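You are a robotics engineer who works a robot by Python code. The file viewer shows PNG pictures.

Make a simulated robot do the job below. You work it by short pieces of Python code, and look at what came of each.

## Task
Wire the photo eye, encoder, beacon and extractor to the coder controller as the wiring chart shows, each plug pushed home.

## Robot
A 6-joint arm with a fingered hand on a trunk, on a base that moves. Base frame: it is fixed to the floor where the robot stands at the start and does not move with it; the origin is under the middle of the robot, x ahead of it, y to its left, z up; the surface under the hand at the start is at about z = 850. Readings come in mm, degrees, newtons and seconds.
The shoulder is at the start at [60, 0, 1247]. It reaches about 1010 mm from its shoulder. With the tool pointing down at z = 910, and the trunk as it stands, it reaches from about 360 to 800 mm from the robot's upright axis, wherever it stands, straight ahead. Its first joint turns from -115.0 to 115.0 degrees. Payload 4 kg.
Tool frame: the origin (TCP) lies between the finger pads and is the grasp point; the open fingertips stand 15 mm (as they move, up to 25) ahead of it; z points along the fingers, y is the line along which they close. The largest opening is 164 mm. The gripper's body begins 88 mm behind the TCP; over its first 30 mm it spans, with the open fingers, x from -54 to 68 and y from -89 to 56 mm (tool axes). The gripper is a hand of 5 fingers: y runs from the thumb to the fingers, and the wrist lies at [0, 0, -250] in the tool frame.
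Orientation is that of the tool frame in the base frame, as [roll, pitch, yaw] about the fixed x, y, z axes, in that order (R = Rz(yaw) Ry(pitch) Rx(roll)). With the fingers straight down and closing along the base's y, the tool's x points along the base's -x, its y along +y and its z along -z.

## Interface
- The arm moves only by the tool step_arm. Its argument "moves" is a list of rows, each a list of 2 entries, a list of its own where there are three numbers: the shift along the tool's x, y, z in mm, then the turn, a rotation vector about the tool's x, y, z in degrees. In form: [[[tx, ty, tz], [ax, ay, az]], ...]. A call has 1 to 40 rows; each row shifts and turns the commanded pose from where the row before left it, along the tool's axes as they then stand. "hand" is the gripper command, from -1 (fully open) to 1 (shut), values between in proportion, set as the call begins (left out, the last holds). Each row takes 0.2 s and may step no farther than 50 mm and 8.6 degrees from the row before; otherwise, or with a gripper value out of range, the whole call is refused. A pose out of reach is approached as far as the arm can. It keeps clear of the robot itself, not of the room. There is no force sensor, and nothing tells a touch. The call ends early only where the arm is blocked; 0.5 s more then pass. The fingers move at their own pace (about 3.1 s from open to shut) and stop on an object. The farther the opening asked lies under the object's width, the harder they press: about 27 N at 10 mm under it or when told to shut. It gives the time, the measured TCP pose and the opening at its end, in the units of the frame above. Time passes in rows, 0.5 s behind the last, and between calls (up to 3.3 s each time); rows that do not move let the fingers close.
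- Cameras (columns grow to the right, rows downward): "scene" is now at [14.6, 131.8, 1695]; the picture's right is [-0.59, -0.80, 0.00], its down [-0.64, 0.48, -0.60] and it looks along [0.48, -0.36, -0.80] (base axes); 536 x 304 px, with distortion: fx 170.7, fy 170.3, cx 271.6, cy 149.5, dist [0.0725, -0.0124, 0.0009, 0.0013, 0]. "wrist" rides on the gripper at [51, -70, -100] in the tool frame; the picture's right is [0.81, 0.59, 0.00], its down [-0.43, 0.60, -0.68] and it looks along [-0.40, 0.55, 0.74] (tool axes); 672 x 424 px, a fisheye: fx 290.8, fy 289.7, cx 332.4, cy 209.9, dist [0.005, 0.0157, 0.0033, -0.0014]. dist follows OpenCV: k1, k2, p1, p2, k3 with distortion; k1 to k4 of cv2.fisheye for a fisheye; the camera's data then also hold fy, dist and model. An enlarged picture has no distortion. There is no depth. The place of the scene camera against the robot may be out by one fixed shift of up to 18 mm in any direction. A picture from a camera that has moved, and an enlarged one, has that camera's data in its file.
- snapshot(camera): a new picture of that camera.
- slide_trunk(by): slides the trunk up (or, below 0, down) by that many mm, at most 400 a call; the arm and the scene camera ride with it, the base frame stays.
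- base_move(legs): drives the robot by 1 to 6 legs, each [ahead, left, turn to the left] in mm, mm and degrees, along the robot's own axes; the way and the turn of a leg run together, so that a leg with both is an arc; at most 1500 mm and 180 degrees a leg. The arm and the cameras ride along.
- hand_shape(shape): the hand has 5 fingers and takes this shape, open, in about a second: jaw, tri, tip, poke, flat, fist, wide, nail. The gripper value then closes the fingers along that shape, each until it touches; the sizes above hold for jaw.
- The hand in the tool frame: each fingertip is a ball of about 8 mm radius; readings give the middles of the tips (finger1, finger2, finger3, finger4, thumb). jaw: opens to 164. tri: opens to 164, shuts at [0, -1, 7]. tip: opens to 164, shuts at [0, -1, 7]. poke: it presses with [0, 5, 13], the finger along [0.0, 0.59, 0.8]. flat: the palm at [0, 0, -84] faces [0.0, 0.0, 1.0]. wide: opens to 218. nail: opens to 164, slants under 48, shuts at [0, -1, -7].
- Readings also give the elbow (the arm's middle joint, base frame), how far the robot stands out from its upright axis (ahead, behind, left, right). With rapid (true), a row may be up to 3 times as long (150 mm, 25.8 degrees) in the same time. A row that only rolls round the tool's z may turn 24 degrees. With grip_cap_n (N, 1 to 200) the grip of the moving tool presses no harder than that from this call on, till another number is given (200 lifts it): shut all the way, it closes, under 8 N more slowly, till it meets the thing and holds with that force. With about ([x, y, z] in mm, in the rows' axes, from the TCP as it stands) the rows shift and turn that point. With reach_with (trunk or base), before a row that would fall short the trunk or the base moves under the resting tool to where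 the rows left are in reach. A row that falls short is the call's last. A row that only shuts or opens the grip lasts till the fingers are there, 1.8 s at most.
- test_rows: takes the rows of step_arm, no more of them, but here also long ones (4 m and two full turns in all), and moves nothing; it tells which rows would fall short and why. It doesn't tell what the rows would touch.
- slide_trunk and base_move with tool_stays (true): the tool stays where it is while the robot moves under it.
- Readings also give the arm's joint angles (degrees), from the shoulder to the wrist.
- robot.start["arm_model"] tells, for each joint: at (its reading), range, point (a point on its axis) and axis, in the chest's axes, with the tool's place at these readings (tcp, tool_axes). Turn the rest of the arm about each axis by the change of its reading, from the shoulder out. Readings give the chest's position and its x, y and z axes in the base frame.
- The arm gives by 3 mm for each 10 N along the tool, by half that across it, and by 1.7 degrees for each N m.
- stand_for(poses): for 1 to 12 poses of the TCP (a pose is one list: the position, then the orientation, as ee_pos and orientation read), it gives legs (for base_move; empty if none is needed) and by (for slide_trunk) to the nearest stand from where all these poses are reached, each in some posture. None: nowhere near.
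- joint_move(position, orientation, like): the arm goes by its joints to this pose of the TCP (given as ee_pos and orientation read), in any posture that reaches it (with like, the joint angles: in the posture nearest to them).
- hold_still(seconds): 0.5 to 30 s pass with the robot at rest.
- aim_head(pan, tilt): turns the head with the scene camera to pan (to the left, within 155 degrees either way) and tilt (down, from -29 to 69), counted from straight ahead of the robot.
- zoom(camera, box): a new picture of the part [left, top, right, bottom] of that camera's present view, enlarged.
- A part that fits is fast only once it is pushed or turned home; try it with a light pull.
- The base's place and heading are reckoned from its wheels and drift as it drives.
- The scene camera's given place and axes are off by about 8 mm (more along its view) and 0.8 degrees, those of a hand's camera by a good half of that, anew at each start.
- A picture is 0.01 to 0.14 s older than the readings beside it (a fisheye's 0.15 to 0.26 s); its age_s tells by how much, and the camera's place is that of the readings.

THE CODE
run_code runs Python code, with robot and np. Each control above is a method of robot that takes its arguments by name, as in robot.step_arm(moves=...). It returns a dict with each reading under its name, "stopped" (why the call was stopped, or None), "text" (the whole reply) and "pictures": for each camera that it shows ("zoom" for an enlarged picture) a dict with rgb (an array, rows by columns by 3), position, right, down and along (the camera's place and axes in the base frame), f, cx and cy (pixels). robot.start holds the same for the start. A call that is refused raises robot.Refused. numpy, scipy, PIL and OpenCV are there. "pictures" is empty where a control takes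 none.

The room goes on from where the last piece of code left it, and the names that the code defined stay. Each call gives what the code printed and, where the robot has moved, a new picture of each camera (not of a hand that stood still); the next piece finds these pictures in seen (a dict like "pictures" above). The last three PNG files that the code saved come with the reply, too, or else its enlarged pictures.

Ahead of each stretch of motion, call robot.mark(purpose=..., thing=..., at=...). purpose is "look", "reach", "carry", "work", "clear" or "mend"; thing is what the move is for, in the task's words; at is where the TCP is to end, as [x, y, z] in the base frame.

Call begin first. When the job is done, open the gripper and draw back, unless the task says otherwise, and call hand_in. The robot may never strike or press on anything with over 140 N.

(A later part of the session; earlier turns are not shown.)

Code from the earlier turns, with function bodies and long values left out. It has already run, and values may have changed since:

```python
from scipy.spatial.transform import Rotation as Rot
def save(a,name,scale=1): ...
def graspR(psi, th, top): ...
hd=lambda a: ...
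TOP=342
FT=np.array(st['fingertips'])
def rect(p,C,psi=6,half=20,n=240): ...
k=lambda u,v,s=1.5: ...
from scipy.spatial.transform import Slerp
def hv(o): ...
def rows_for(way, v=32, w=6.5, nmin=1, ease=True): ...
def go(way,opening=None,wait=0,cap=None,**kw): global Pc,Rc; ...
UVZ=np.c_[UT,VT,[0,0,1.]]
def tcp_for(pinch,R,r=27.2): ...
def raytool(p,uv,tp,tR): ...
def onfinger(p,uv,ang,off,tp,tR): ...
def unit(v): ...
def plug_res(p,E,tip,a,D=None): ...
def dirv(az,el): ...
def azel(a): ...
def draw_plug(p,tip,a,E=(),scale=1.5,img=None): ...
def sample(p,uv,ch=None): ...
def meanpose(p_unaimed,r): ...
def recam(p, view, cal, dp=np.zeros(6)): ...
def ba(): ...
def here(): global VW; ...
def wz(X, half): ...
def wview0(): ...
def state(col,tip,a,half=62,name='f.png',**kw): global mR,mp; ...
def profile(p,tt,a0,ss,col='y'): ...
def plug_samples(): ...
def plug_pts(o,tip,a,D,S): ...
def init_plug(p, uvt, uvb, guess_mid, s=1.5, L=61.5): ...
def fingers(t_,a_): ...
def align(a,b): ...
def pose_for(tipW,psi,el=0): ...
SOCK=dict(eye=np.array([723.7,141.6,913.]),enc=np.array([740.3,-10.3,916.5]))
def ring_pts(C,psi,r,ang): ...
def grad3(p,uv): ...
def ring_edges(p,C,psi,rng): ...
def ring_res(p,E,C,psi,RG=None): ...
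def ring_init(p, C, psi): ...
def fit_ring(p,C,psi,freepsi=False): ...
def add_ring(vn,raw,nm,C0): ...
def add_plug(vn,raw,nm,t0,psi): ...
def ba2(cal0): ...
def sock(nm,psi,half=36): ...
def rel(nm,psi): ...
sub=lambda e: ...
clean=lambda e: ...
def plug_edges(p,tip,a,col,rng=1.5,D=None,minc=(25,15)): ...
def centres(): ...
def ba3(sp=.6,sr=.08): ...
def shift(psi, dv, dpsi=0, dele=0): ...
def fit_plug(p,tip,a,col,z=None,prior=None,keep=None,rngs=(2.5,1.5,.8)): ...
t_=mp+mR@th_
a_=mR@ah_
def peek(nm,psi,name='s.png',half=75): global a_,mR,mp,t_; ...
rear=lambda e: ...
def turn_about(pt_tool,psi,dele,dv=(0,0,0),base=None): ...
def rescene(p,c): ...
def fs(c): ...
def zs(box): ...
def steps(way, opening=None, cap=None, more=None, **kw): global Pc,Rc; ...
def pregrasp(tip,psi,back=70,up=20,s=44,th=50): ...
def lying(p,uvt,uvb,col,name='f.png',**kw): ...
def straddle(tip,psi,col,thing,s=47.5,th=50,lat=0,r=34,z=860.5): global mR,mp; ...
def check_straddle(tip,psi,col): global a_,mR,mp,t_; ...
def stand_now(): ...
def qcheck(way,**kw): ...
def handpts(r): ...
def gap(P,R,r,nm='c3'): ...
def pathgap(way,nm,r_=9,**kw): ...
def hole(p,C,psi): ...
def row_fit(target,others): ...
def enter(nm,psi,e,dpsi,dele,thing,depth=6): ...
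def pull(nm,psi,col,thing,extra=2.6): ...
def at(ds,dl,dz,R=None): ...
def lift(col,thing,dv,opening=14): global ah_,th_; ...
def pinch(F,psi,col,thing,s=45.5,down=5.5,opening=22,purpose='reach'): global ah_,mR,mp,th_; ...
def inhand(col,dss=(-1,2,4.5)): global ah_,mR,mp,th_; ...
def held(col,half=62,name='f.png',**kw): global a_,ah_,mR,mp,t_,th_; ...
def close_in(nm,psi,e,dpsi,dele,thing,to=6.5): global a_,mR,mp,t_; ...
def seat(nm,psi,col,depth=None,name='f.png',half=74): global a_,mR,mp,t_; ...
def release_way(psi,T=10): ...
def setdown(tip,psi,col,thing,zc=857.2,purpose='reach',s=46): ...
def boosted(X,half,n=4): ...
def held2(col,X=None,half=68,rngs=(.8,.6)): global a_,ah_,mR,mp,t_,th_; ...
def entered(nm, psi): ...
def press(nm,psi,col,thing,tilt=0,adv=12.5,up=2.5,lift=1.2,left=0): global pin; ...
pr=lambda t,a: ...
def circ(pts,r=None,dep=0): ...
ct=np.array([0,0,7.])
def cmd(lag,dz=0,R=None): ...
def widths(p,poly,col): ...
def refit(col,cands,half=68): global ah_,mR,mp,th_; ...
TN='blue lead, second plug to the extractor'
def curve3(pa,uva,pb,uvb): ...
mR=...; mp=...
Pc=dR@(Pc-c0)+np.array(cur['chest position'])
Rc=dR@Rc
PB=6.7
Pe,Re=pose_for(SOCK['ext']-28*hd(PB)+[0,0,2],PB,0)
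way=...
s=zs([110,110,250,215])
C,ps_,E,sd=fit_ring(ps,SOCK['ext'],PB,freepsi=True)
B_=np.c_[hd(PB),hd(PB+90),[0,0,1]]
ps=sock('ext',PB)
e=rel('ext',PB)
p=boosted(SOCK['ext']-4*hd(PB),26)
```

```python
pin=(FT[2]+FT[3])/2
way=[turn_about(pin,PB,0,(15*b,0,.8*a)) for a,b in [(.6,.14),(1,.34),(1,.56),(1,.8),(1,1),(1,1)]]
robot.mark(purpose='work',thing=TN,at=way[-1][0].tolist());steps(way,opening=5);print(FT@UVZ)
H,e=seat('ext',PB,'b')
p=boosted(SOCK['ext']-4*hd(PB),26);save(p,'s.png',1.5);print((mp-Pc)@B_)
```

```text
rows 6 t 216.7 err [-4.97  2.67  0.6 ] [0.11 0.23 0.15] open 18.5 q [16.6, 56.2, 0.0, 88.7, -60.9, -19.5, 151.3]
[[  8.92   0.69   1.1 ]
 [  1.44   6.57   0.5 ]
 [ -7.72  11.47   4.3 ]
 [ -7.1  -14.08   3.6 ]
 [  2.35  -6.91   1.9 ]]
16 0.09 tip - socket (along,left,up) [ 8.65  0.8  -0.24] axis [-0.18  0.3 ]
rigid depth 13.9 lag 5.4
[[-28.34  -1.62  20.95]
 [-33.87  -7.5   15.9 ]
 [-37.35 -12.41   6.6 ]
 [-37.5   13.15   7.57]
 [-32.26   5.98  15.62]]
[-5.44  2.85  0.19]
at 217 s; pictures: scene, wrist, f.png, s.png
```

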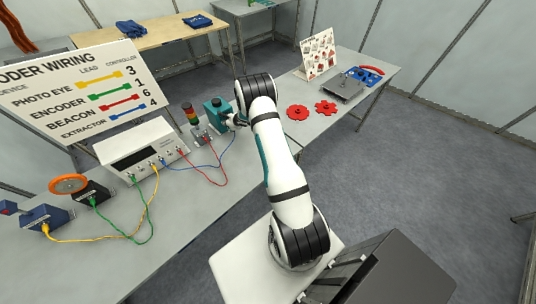

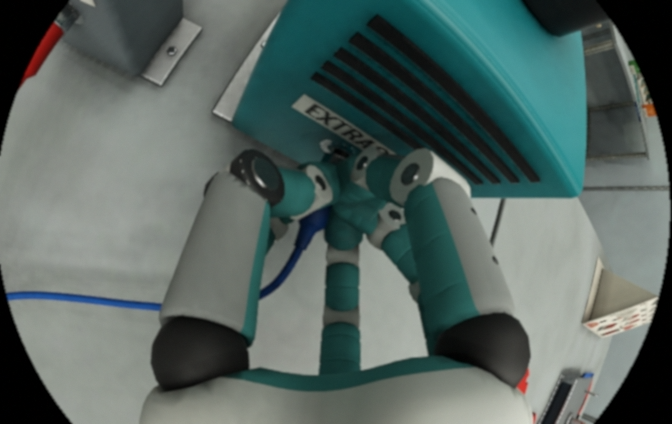

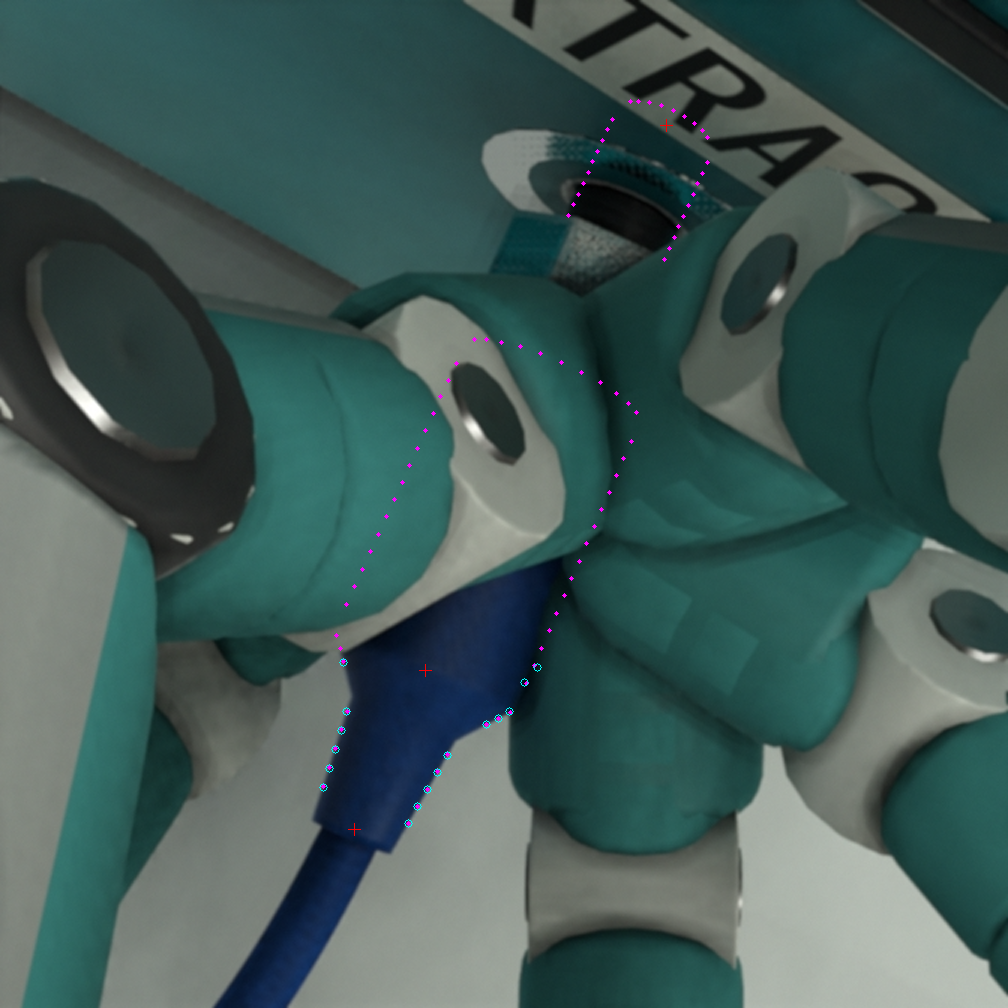

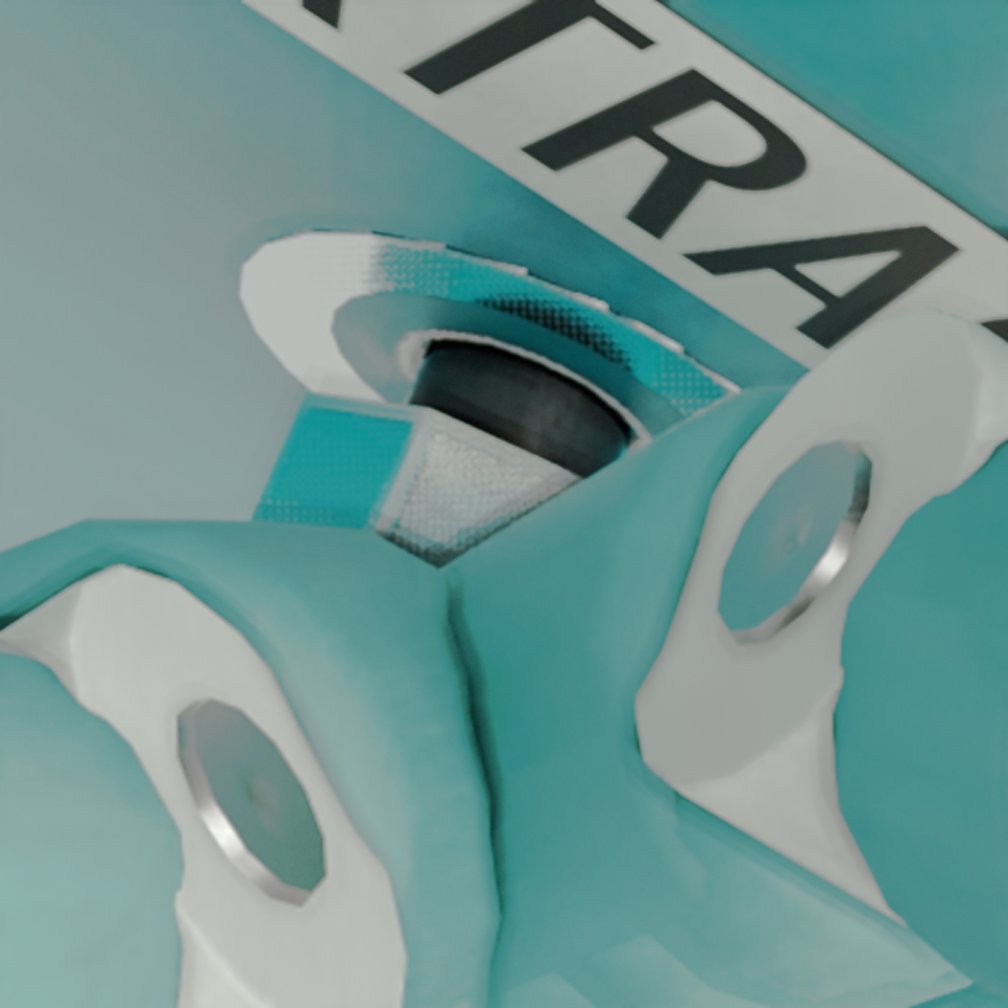

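```python
C=SOCK['ext'].copy();FREE=B_@np.array([0,1.6,-.9])
Rg=graspR(PB,64,TOP);Pg=C+(7.6-41)*hd(PB)-Rg@ct-FREE+[0,0,-.3]
sl=Slerp([0,1],Rot.from_matrix([Rc,Rg]));pin=(FT[2]+FT[3])/2
X0=Pc+Rc@pin;d=(Pg+Rg@pin-X0)@B_;print(d,np.degrees((Rot.from_matrix(Rg@Rc.T)).magnitude()))
plan=[((-1.5,0,3.5),.2),((-4,0,7),.5),((-10,.3*d[1],8),.8),((d[0]+3,.7*d[1],5),1),((d[0],d[1],d[2]*.25),1),((d[0],d[1],d[2]*.7),1),(d,1)]
way=[(X0+B_@np.array(a,float)-sl(b).as_matrix()@pin,sl(b).as_matrix()) for a,b in plan]
for (P,R),r_ in zip(way,[17,22,27,32,32,32,32]):
    f3=(P+FREE+R@(r_*hd(126)+[0,0,7])-C)@B_;print(gap(P+FREE,R,r_,'ext'),f3.round(1),np.hypot(f3[1],f3[2]).round(1))
print(qcheck(way)[-1])
```

```text
[-16.05   1.26 -11.18] 16.58978245043414
(np.float64(-2.5), 0) [-26.5 -11.3   2.2] 11.5
(np.float64(-1.2), 0) [-30.7 -14.2   2.3] 14.4
(np.float64(4.3), 0) [-37.8 -16.8  -0.5] 16.8
(np.float64(6.9), 0) [-41.7 -19.2  -7.4] 20.6
(np.float64(9.9), 0) [-44.7 -18.8 -15.2] 24.2
(np.float64(9.9), 0) [-44.7 -18.8 -20.2] 27.6
(np.float64(9.9), 0) [-44.7 -18.8 -23.6] 30.2
q min [ 17.  57.  88. -57. -43. 123.] max [ 19.  61.  95. -35. -21. 147.] step [1. 2. 2. 8. 7. 8.]
[ 19.12  61.43   0.    94.24 -35.12 -42.83 123.28]
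at 217 s; pictures: none, as the robot has not moved
```

```python
plan=[((-4.5,0,5),.2),((-7.5,0,10),.5),((-12,.3*d[1],10),.8),((d[0]+2,.7*d[1],5),1),((d[0],d[1],d[2]*.25),1),((d[0],d[1],d[2]*.7),1),(d,1)]
way=[(X0+B_@np.array(a,float)-sl(b).as_matrix()@pin,sl(b).as_matrix()) for a,b in plan]
robot.mark(purpose='mend',thing='blue lead, grip the plug in the extractor anew',at=Pg.tolist())
steps(way,opening=48);print(FT@UVZ)
H,e=seat('ext',PB,'b');print(((FT@mR.T+mp)-C)@B_,((mp+mR@ct)-C)@B_)
p=boosted(SOCK['ext']-4*hd(PB),26);save(p,'s.png',1.5);print((mp-Pc)@B_)
```

```text
rows 7 t 218.4 err [0.4  0.76 0.42] [0.04 0.02 0.38] open 48.9 q [19.1, 61.0, 0.0, 94.7, -35.5, -43.1, 123.4]
[[ 32.95  -0.12   6.5 ]
 [  8.99  29.94   5.9 ]
 [-25.82  19.27   7.6 ]
 [-26.52 -18.71   5.3 ]
 [ 10.52 -30.44   5.7 ]]
45 0.1 tip - socket (along,left,up) [ 9.53 -0.15  0.29] axis [-1.07  0.47]
rigid depth 3.9 lag -1.0
[[-27.67  -0.46  30.14]
 [-38.14 -30.78   8.93]
 [-52.43 -20.43 -22.96]
 [-55.76  17.47 -22.52]
 [-39.16  29.59  10.45]]
[[-18.39  -0.09  30.19]
 [-29.25 -30.21   8.9 ]
 [-43.08 -19.6  -23.1 ]
 [-45.7   18.36 -22.69]
 [-29.16  30.17  10.42]] [-32.41  -0.28   0.37]
[ 0.99  1.27 -0.23]
at 222 s; pictures: scene, wrist, f.png, s.png
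```

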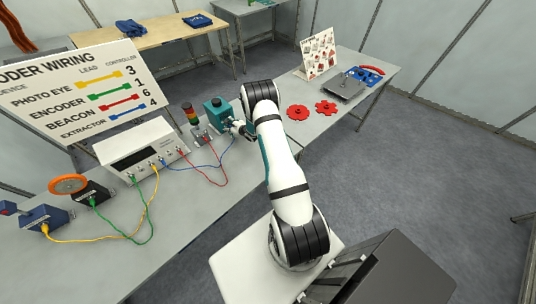

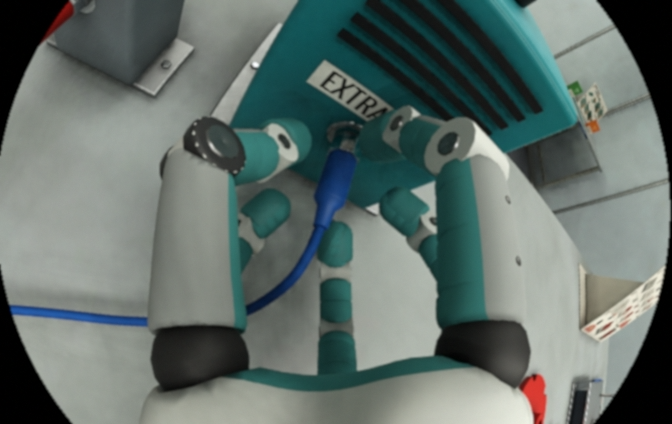

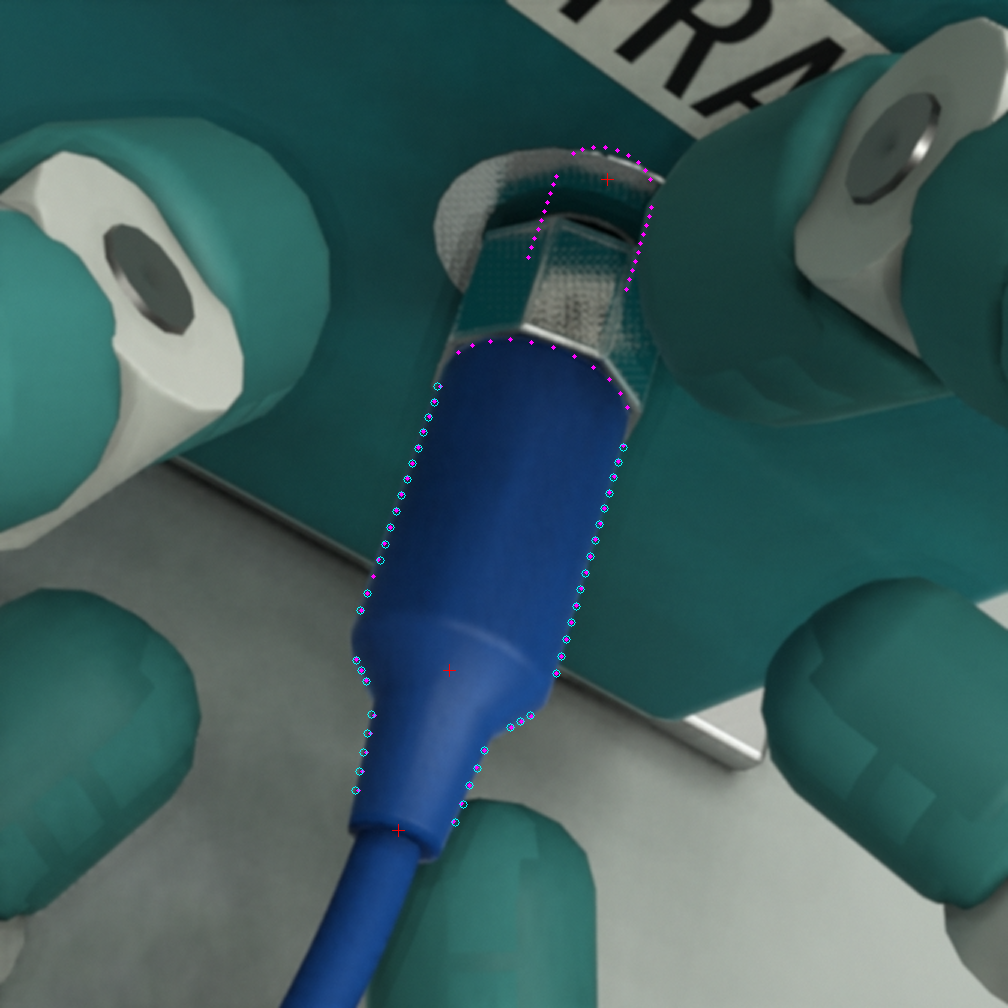

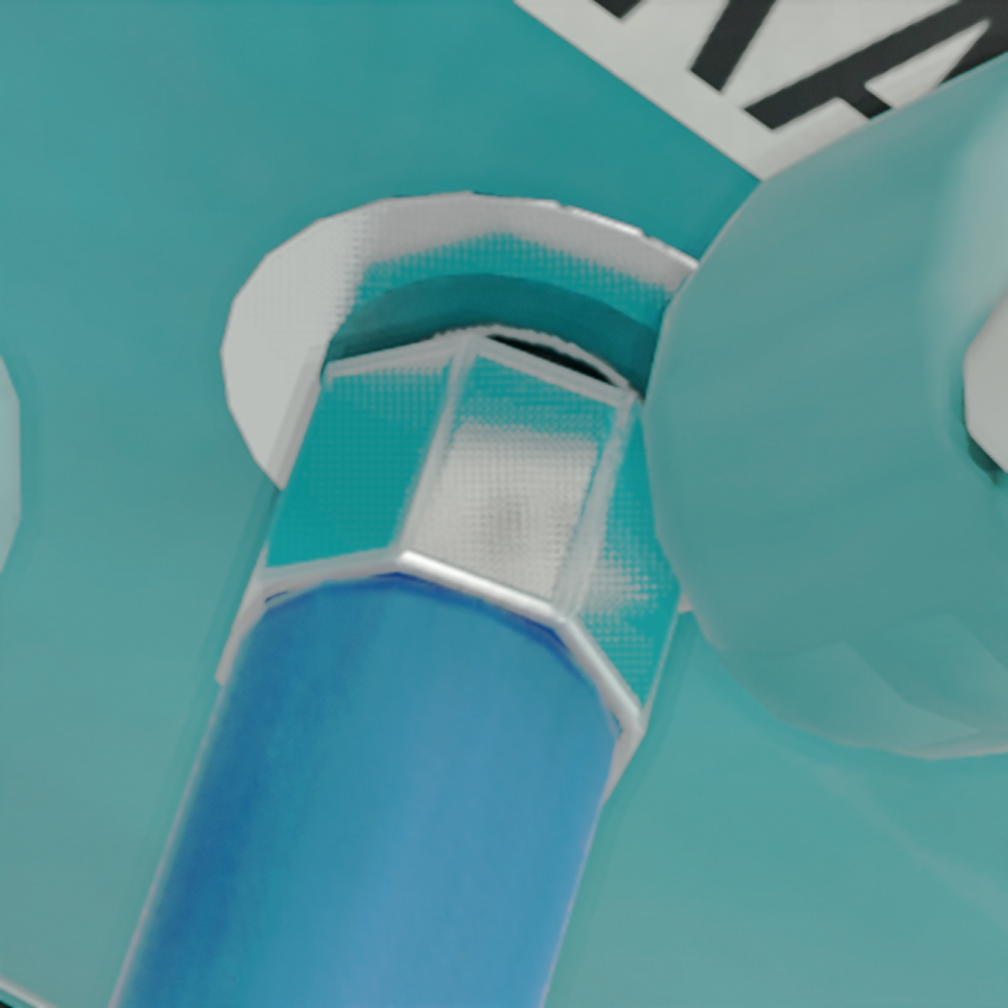

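```python
P2=Pc+B_@np.array([.5,0,-.8])
robot.mark(purpose='mend',thing='blue lead, grip the plug in the extractor anew',at=P2.tolist())
go([(P2,Rc)],opening=4,wait=5);print(FT@UVZ)
H,e=seat('ext',PB,'b');print((mp-Pc)@B_);print(((FT@mR.T+mp)-C)@B_)
p=boosted(SOCK['ext']-4*hd(PB),26);save(p,'s.png',1.5)
```

```text
rows 6 t 224.3 err [3.51 2.3  1.22] [ 0.14 -0.62  0.37] open 15.9 q [19.0, 61.3, 0.0, 94.4, -35.2, -43.7, 123.3]
[[ 17.49   0.22   5.9 ]
 [  4.14  11.86   6.1 ]
 [ -8.43   6.52   5.5 ]
 [ -9.98  -6.5    6.1 ]
 [  4.73 -13.92   5.5 ]]
23 0.1 tip - socket (along,left,up) [7.37 1.51 0.8 ] axis [-1.1  -6.03]
rigid depth 6.7 lag -3.3
[[-31.85  -2.88  12.47]
 [-35.79 -14.66  -0.16]
 [-40.66  -9.46 -11.83]
 [-40.95   3.55 -13.52]
 [-36.83  11.11   0.54]]
[3.31 0.95 0.41]
[[-23.04  -0.79  16.55]
 [-28.51 -12.46   4.39]
 [-34.48  -7.15  -6.69]
 [-34.7    5.86  -8.35]
 [-28.98  13.31   5.2 ]]
at 224 s; pictures: scene, wrist, f.png, s.png
```

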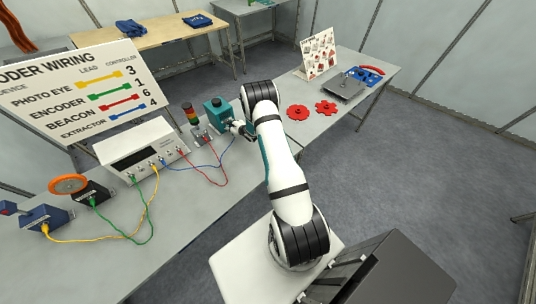

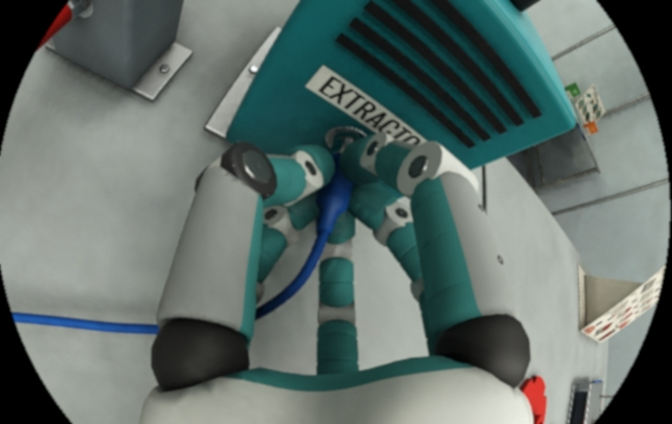

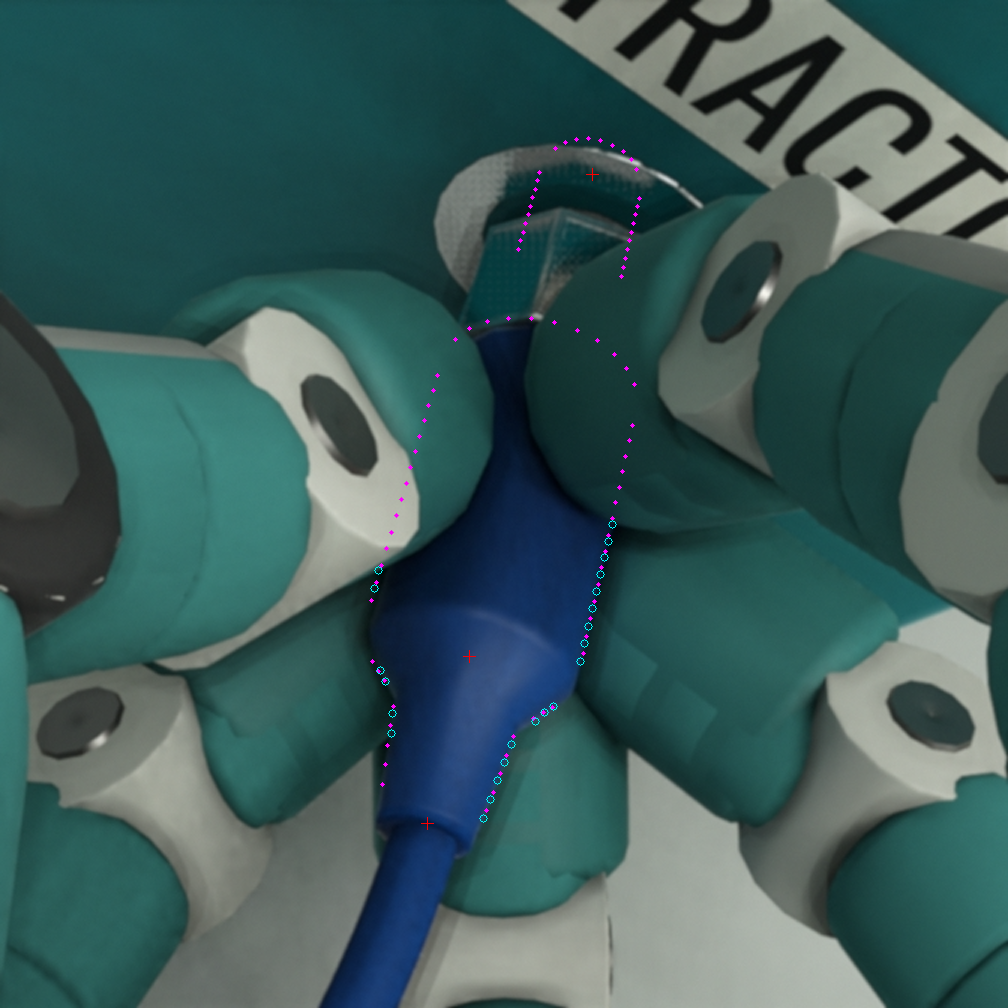

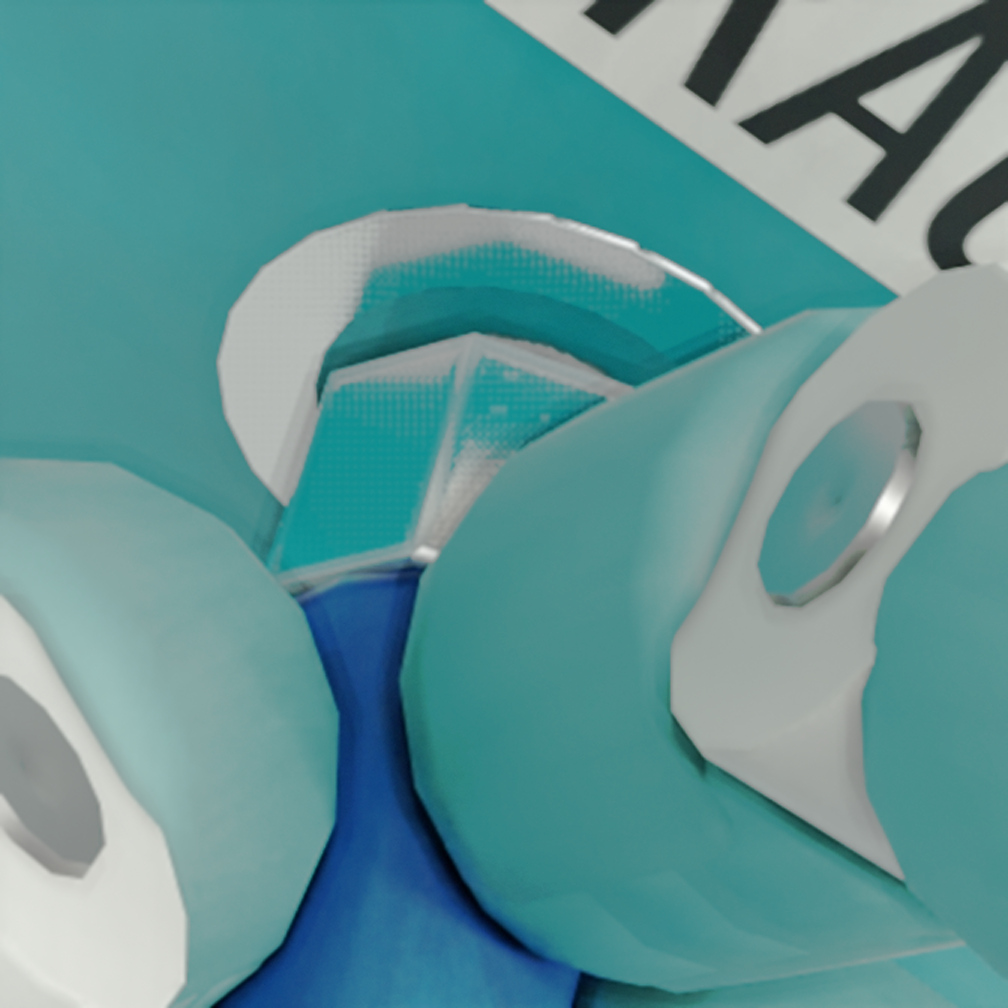

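```python
th_,ah_=mR.T@(t_-mp),mR.T@a_;print(th_@UVZ,ah_@UVZ);mp0=mp.copy()
Rd=align(a_,hd(PB))@mR;print(np.degrees(Rot.from_matrix(Rd@Rc.T).as_rotvec()))
tipw=t_-a_*4+hd(PB)*4;FREE=B_@np.array([0.3,1.4,-.5])
def cmd(lag,dz=0,R=None):
    R=Rd if R is None else R
    return tipw+lag*hd(PB)-R@th_-FREE+[0,0,dz-.2*lag],R
Rh=Rot.from_matrix([Rc,Rd]).mean().as_matrix()
way=[cmd(-.5,0,Rh),cmd(2),cmd(5),cmd(8),cmd(10.8),cmd(10.8)]
print([((w[0]-Pc)@B_).round(1).tolist() for w in way],min(gap(P,R,19,'ext')[0] for P,R in way[:2]));print(qcheck(way[-1:])[-1])
robot.mark(purpose='work',thing=TN,at=way[-1][0].tolist());steps(way);print(FT@UVZ)
mp,mR=here();print('moved',(mp-mp0)@B_,'lag',(Pc-mp)@B_)
H,e=seat('ext',PB,'b')
p=boosted(SOCK['ext']-4*hd(PB),26);save(p,'s.png',1.5)
```

```text
[16.33 -1.86 40.14] [0.33 0.03 0.94]
[ 0.79 -6.56  1.5 ]
[[2.5, -0.6, -0.6], [5.1, -1.2, -3.6], [8.1, -1.2, -4.2], [11.1, -1.2, -4.8], [13.9, -1.2, -5.4], [13.9, -1.2, -5.4]] 11.7
q min [ 19.  64.  90. -35. -50. 122.] max [ 20.  66.  93. -35. -47. 122.] step [0. 3. 2. 0. 4. 1.]
[ 19.59  66.32   0.    90.23 -34.73 -50.4  121.82]
rows 6 t 225.6 err [-6.9   0.98  3.6 ] [ 0.26 -0.78  0.36] open 16.0 q [19.8, 65.9, 0.0, 91.4, -34.8, -51.9, 121.5]
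[[ 17.49   0.22   5.9 ]
 [  3.31  11.17   4.7 ]
 [ -8.18   5.44   5.  ]
 [ -9.98  -6.5    6.1 ]
 [  4.73 -13.92   5.5 ]]
moved [ 4.   -0.76 -2.57] lag [ 6.55 -1.39 -3.23]
23 0.07 tip - socket (along,left,up) [12.34  0.38  0.55] axis [ 0.27 -0.22]
rigid depth 11.3 lag 6.6
[[-33.11  -1.51  14.72]
 [-38.43 -12.61   1.64]
 [-41.93  -6.96  -9.36]
 [-41.77   4.99 -11.41]
 [-37.9   12.51   2.74]]
at 226 s; pictures: scene, wrist, f.png, s.png
```

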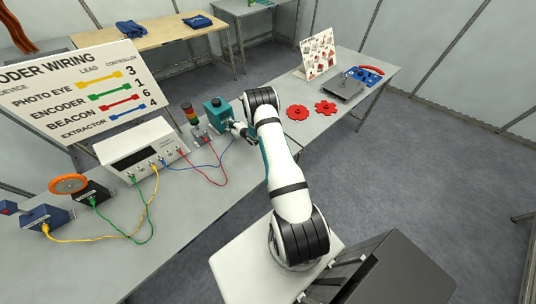

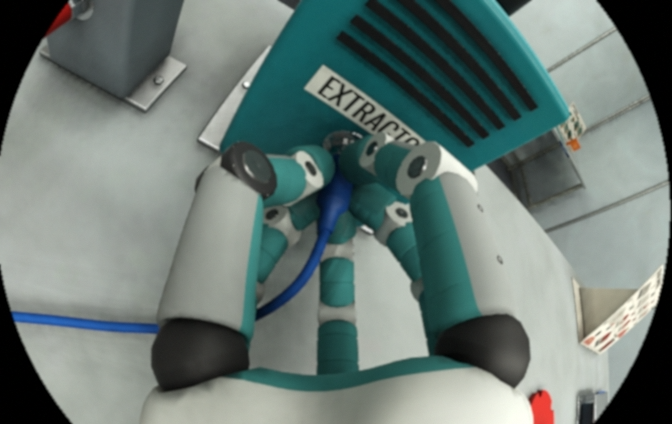

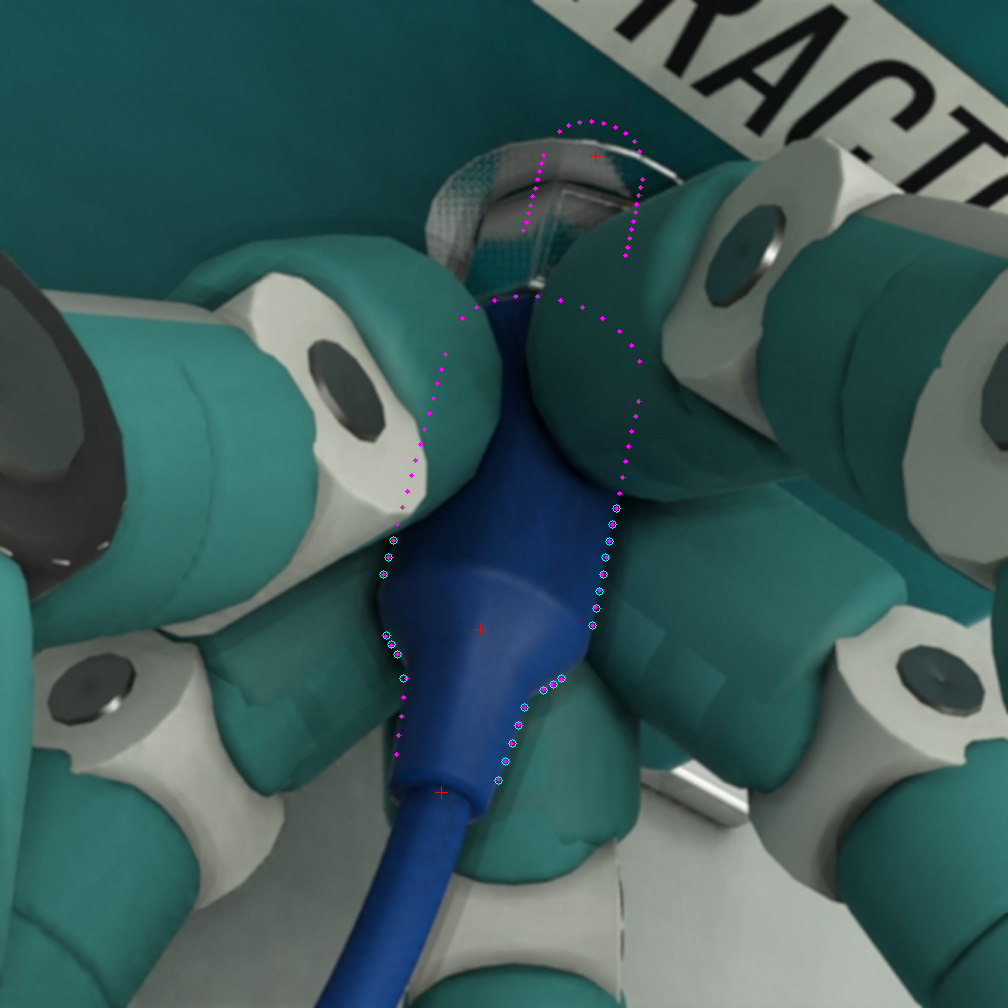

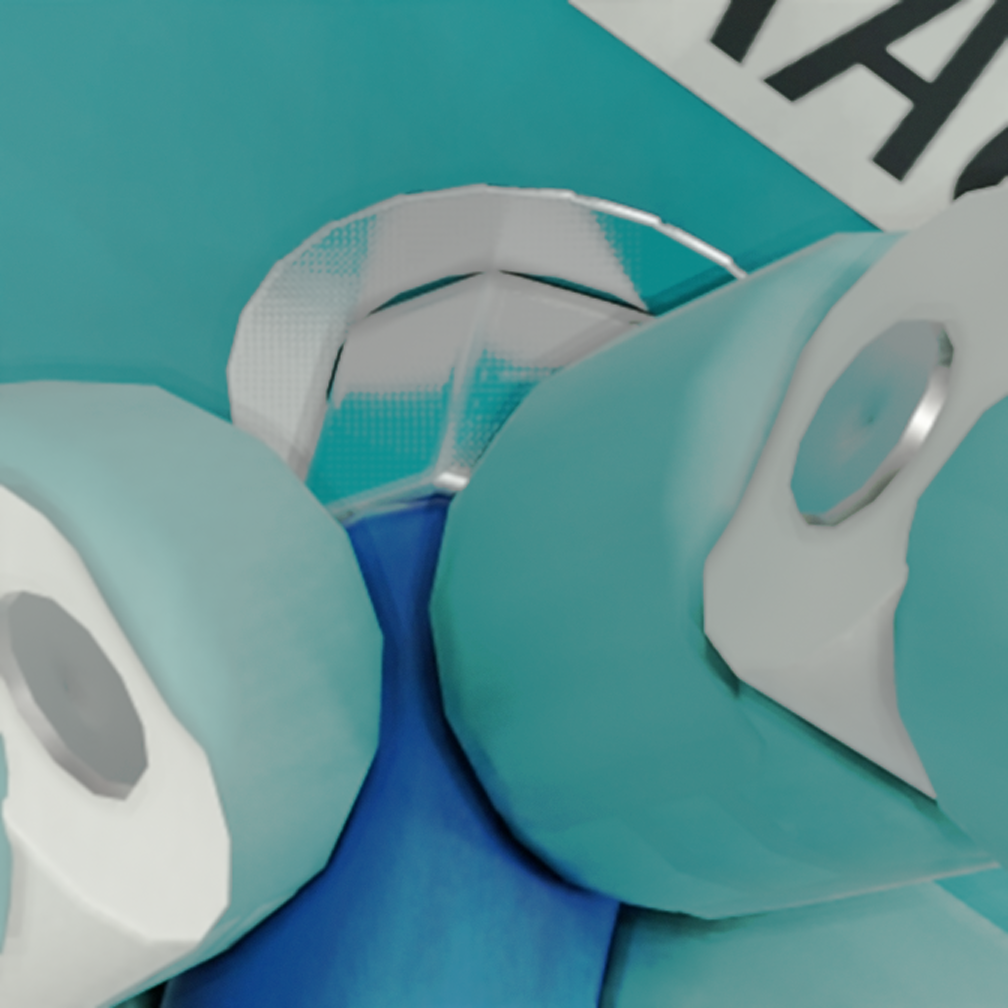

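```python
mpH=mp.copy();Rm_=Rot.from_matrix([Rc,mR]).mean().as_matrix()
Pp=mp-FREE+B_@np.array([-2.8,0,-.3])
way=[(Pc+(Pp-Pc)*a,Rm_) for a in(.35,.7,1)]
robot.mark(purpose='work',thing=TN+' (light pull)',at=Pp.tolist());steps(way)
mp,mR=here();print('moved',(mp-mpH)@B_,'lag',(Pc-mp)@B_)
H,e=seat('ext',PB,'b')
p=boosted(SOCK['ext']-4*hd(PB),26);save(p,'s.png',1.5)
```

```text
rows 3 t 226.6 err [2.18 2.12 0.37] [ 0.2  -0.57  0.17] open 15.9 q [20.0, 65.4, 0.0, 92.4, -34.7, -52.7, 121.2]
moved [-0.47  0.53 -0.16] lag [-2.63 -1.93  0.36]
23 0.08 tip - socket (along,left,up) [12.1   0.98  0.65] axis [ 0.21 -0.39]
rigid depth 10.8 lag -2.6
[[-33.43  -1.62  14.41]
 [-38.65 -12.72   1.29]
 [-42.61  -7.94  -8.84]
 [-41.92   4.87 -11.77]
 [-38.15  12.39   2.41]]
at 227 s; pictures: scene, wrist, f.png, s.png
```

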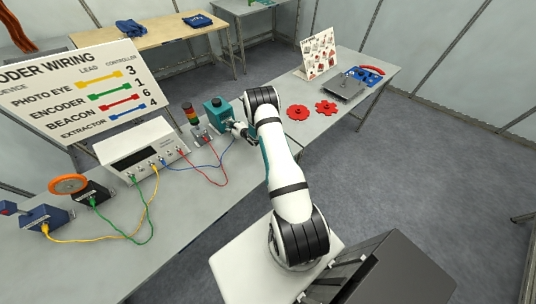

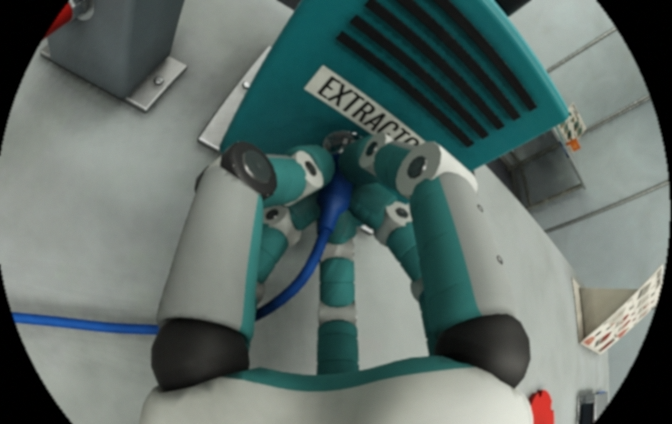

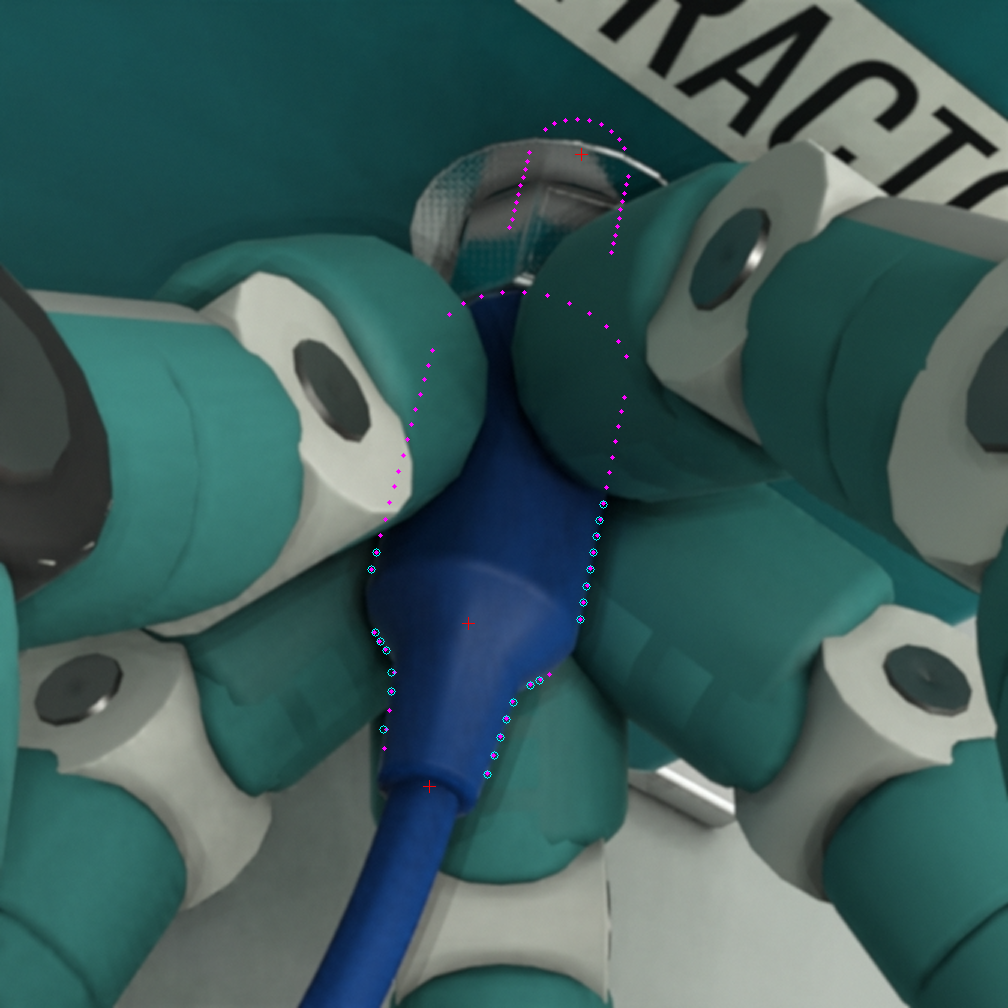

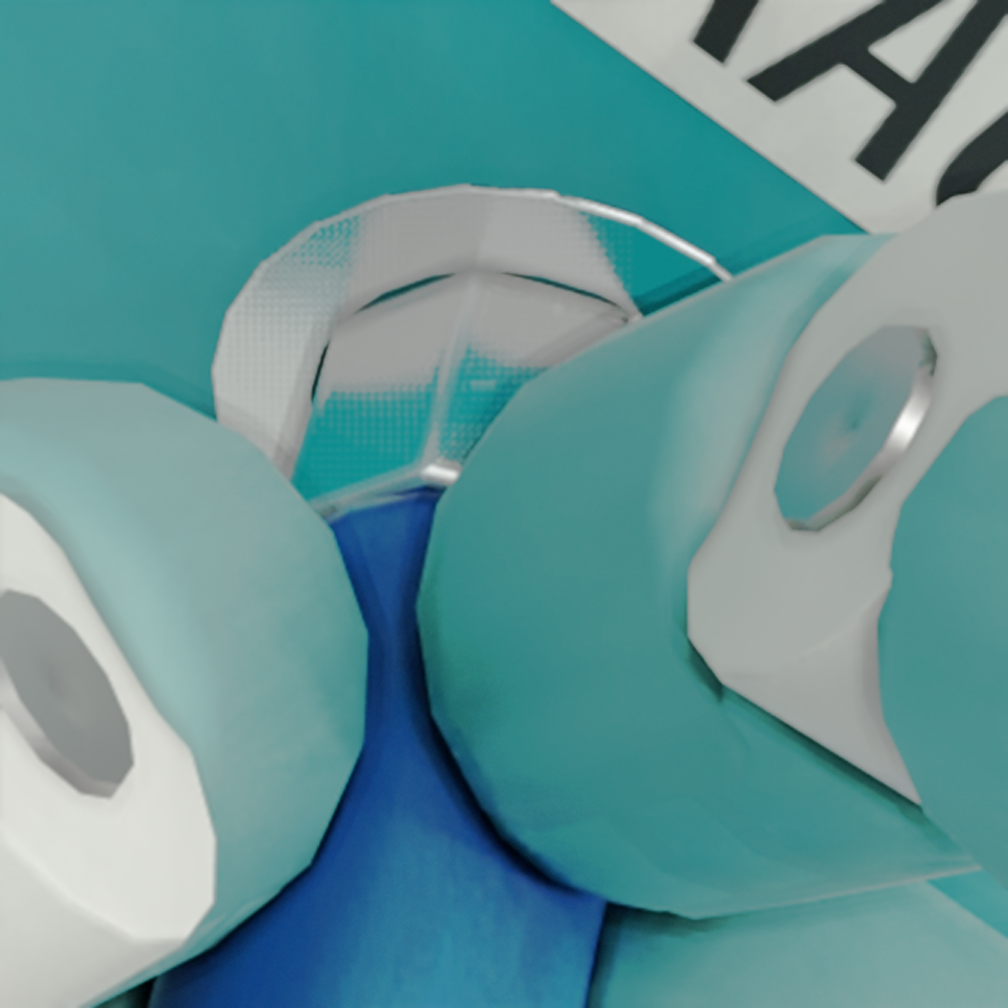

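```python
Rr=graspR(PB,58,TOP);sl=Slerp([0,1],Rot.from_matrix([Rc,Rr]))
way=[(Pc+B_@np.array(a,float),sl(b).as_matrix()) for a,b in [((1.5,0,0),0),((1,0,0),0),((0,0,1.5),0),((-1.5,0,10),0),((-4,0,24),.1),((-10,0,39),.35),((-24,0,53),.7),((-42,0,64),1)]]
print([gap(P+FREE,R,34,'ext')[0] for P,R in way])
robot.mark(purpose='clear',thing='blue lead, plug in the extractor',at=way[-1][0].tolist());steps(way,opening=52)
mp,mR=here();p=wz(SOCK['ext']-15*hd(PB),40);save(p,'s.png',1.5)
```

```text
[np.float64(6.0), np.float64(6.5), np.float64(7.5), np.float64(9.0), np.float64(10.8), np.float64(15.2), np.float64(27.0), np.float64(43.2)]
rows 8 t 228.7 err [2.   2.32 2.47] [ 0.09 -0.2   0.05] open 52.1 q [20.2, 47.3, 0.0, 105.1, -42.2, -35.3, 129.6]
at 229 s; pictures: scene, wrist, s.png
```

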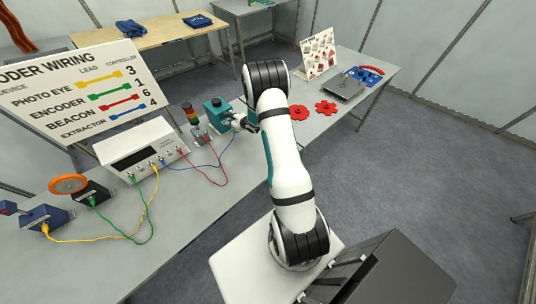

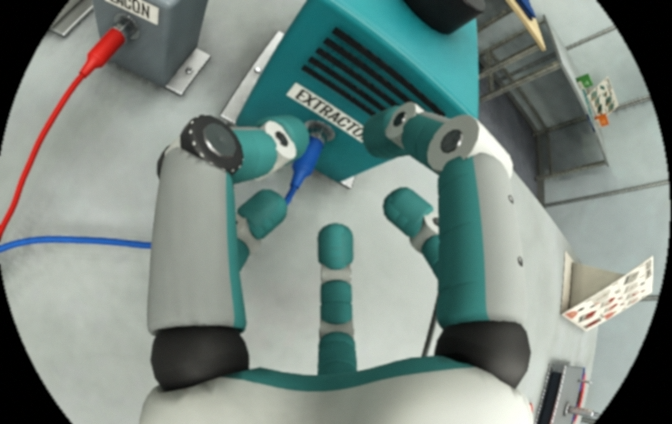

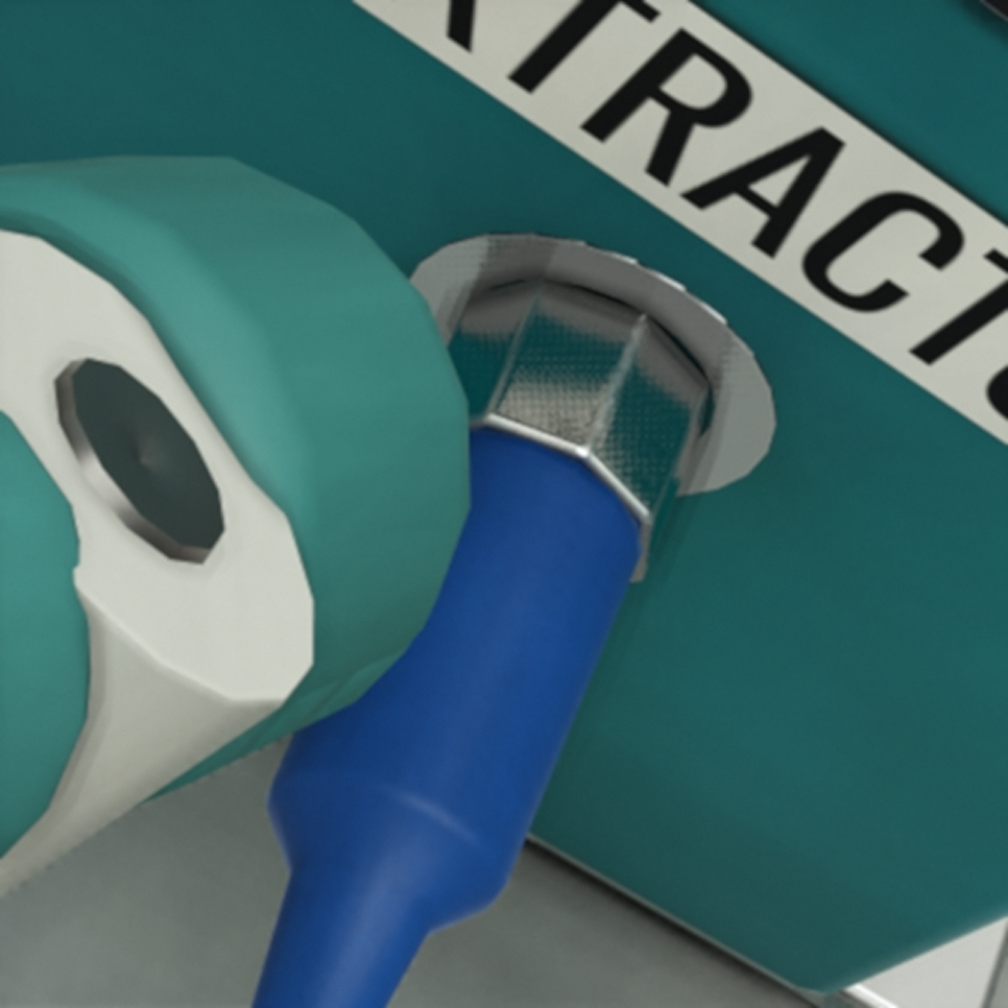

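```python
Pf=Pc+B_@np.array([-105,0,95.]);way=[(Pf,Rc)];qcheck(way,v=22)
robot.mark(purpose='clear',thing='wired leads',at=Pf.tolist());go(way,v=22,opening=164,wait=1)
s=zs([0,85,260,260]);save(s,'a.png',2)
s=zs([115,140,215,195]);save(s,'b.png',2)
s=zs([0,70,160,150]);save(s,'c.png',2)
```

```text
q min [ 21.  26. 106. -52. -37. 129.] max [ 27.  47. 126. -42. -35. 134.] step [1. 3. 3. 2. 0. 1.]
rows 10 t 231.1 err [1.28 3.87 0.87] [ 0.09 -0.2   0.15] open 163.2 q [26.8, 26.1, 0.0, 125.5, -51.9, -37.0, 134.3]
at 231 s; pictures: scene, wrist, a.png, b.png, c.png
```

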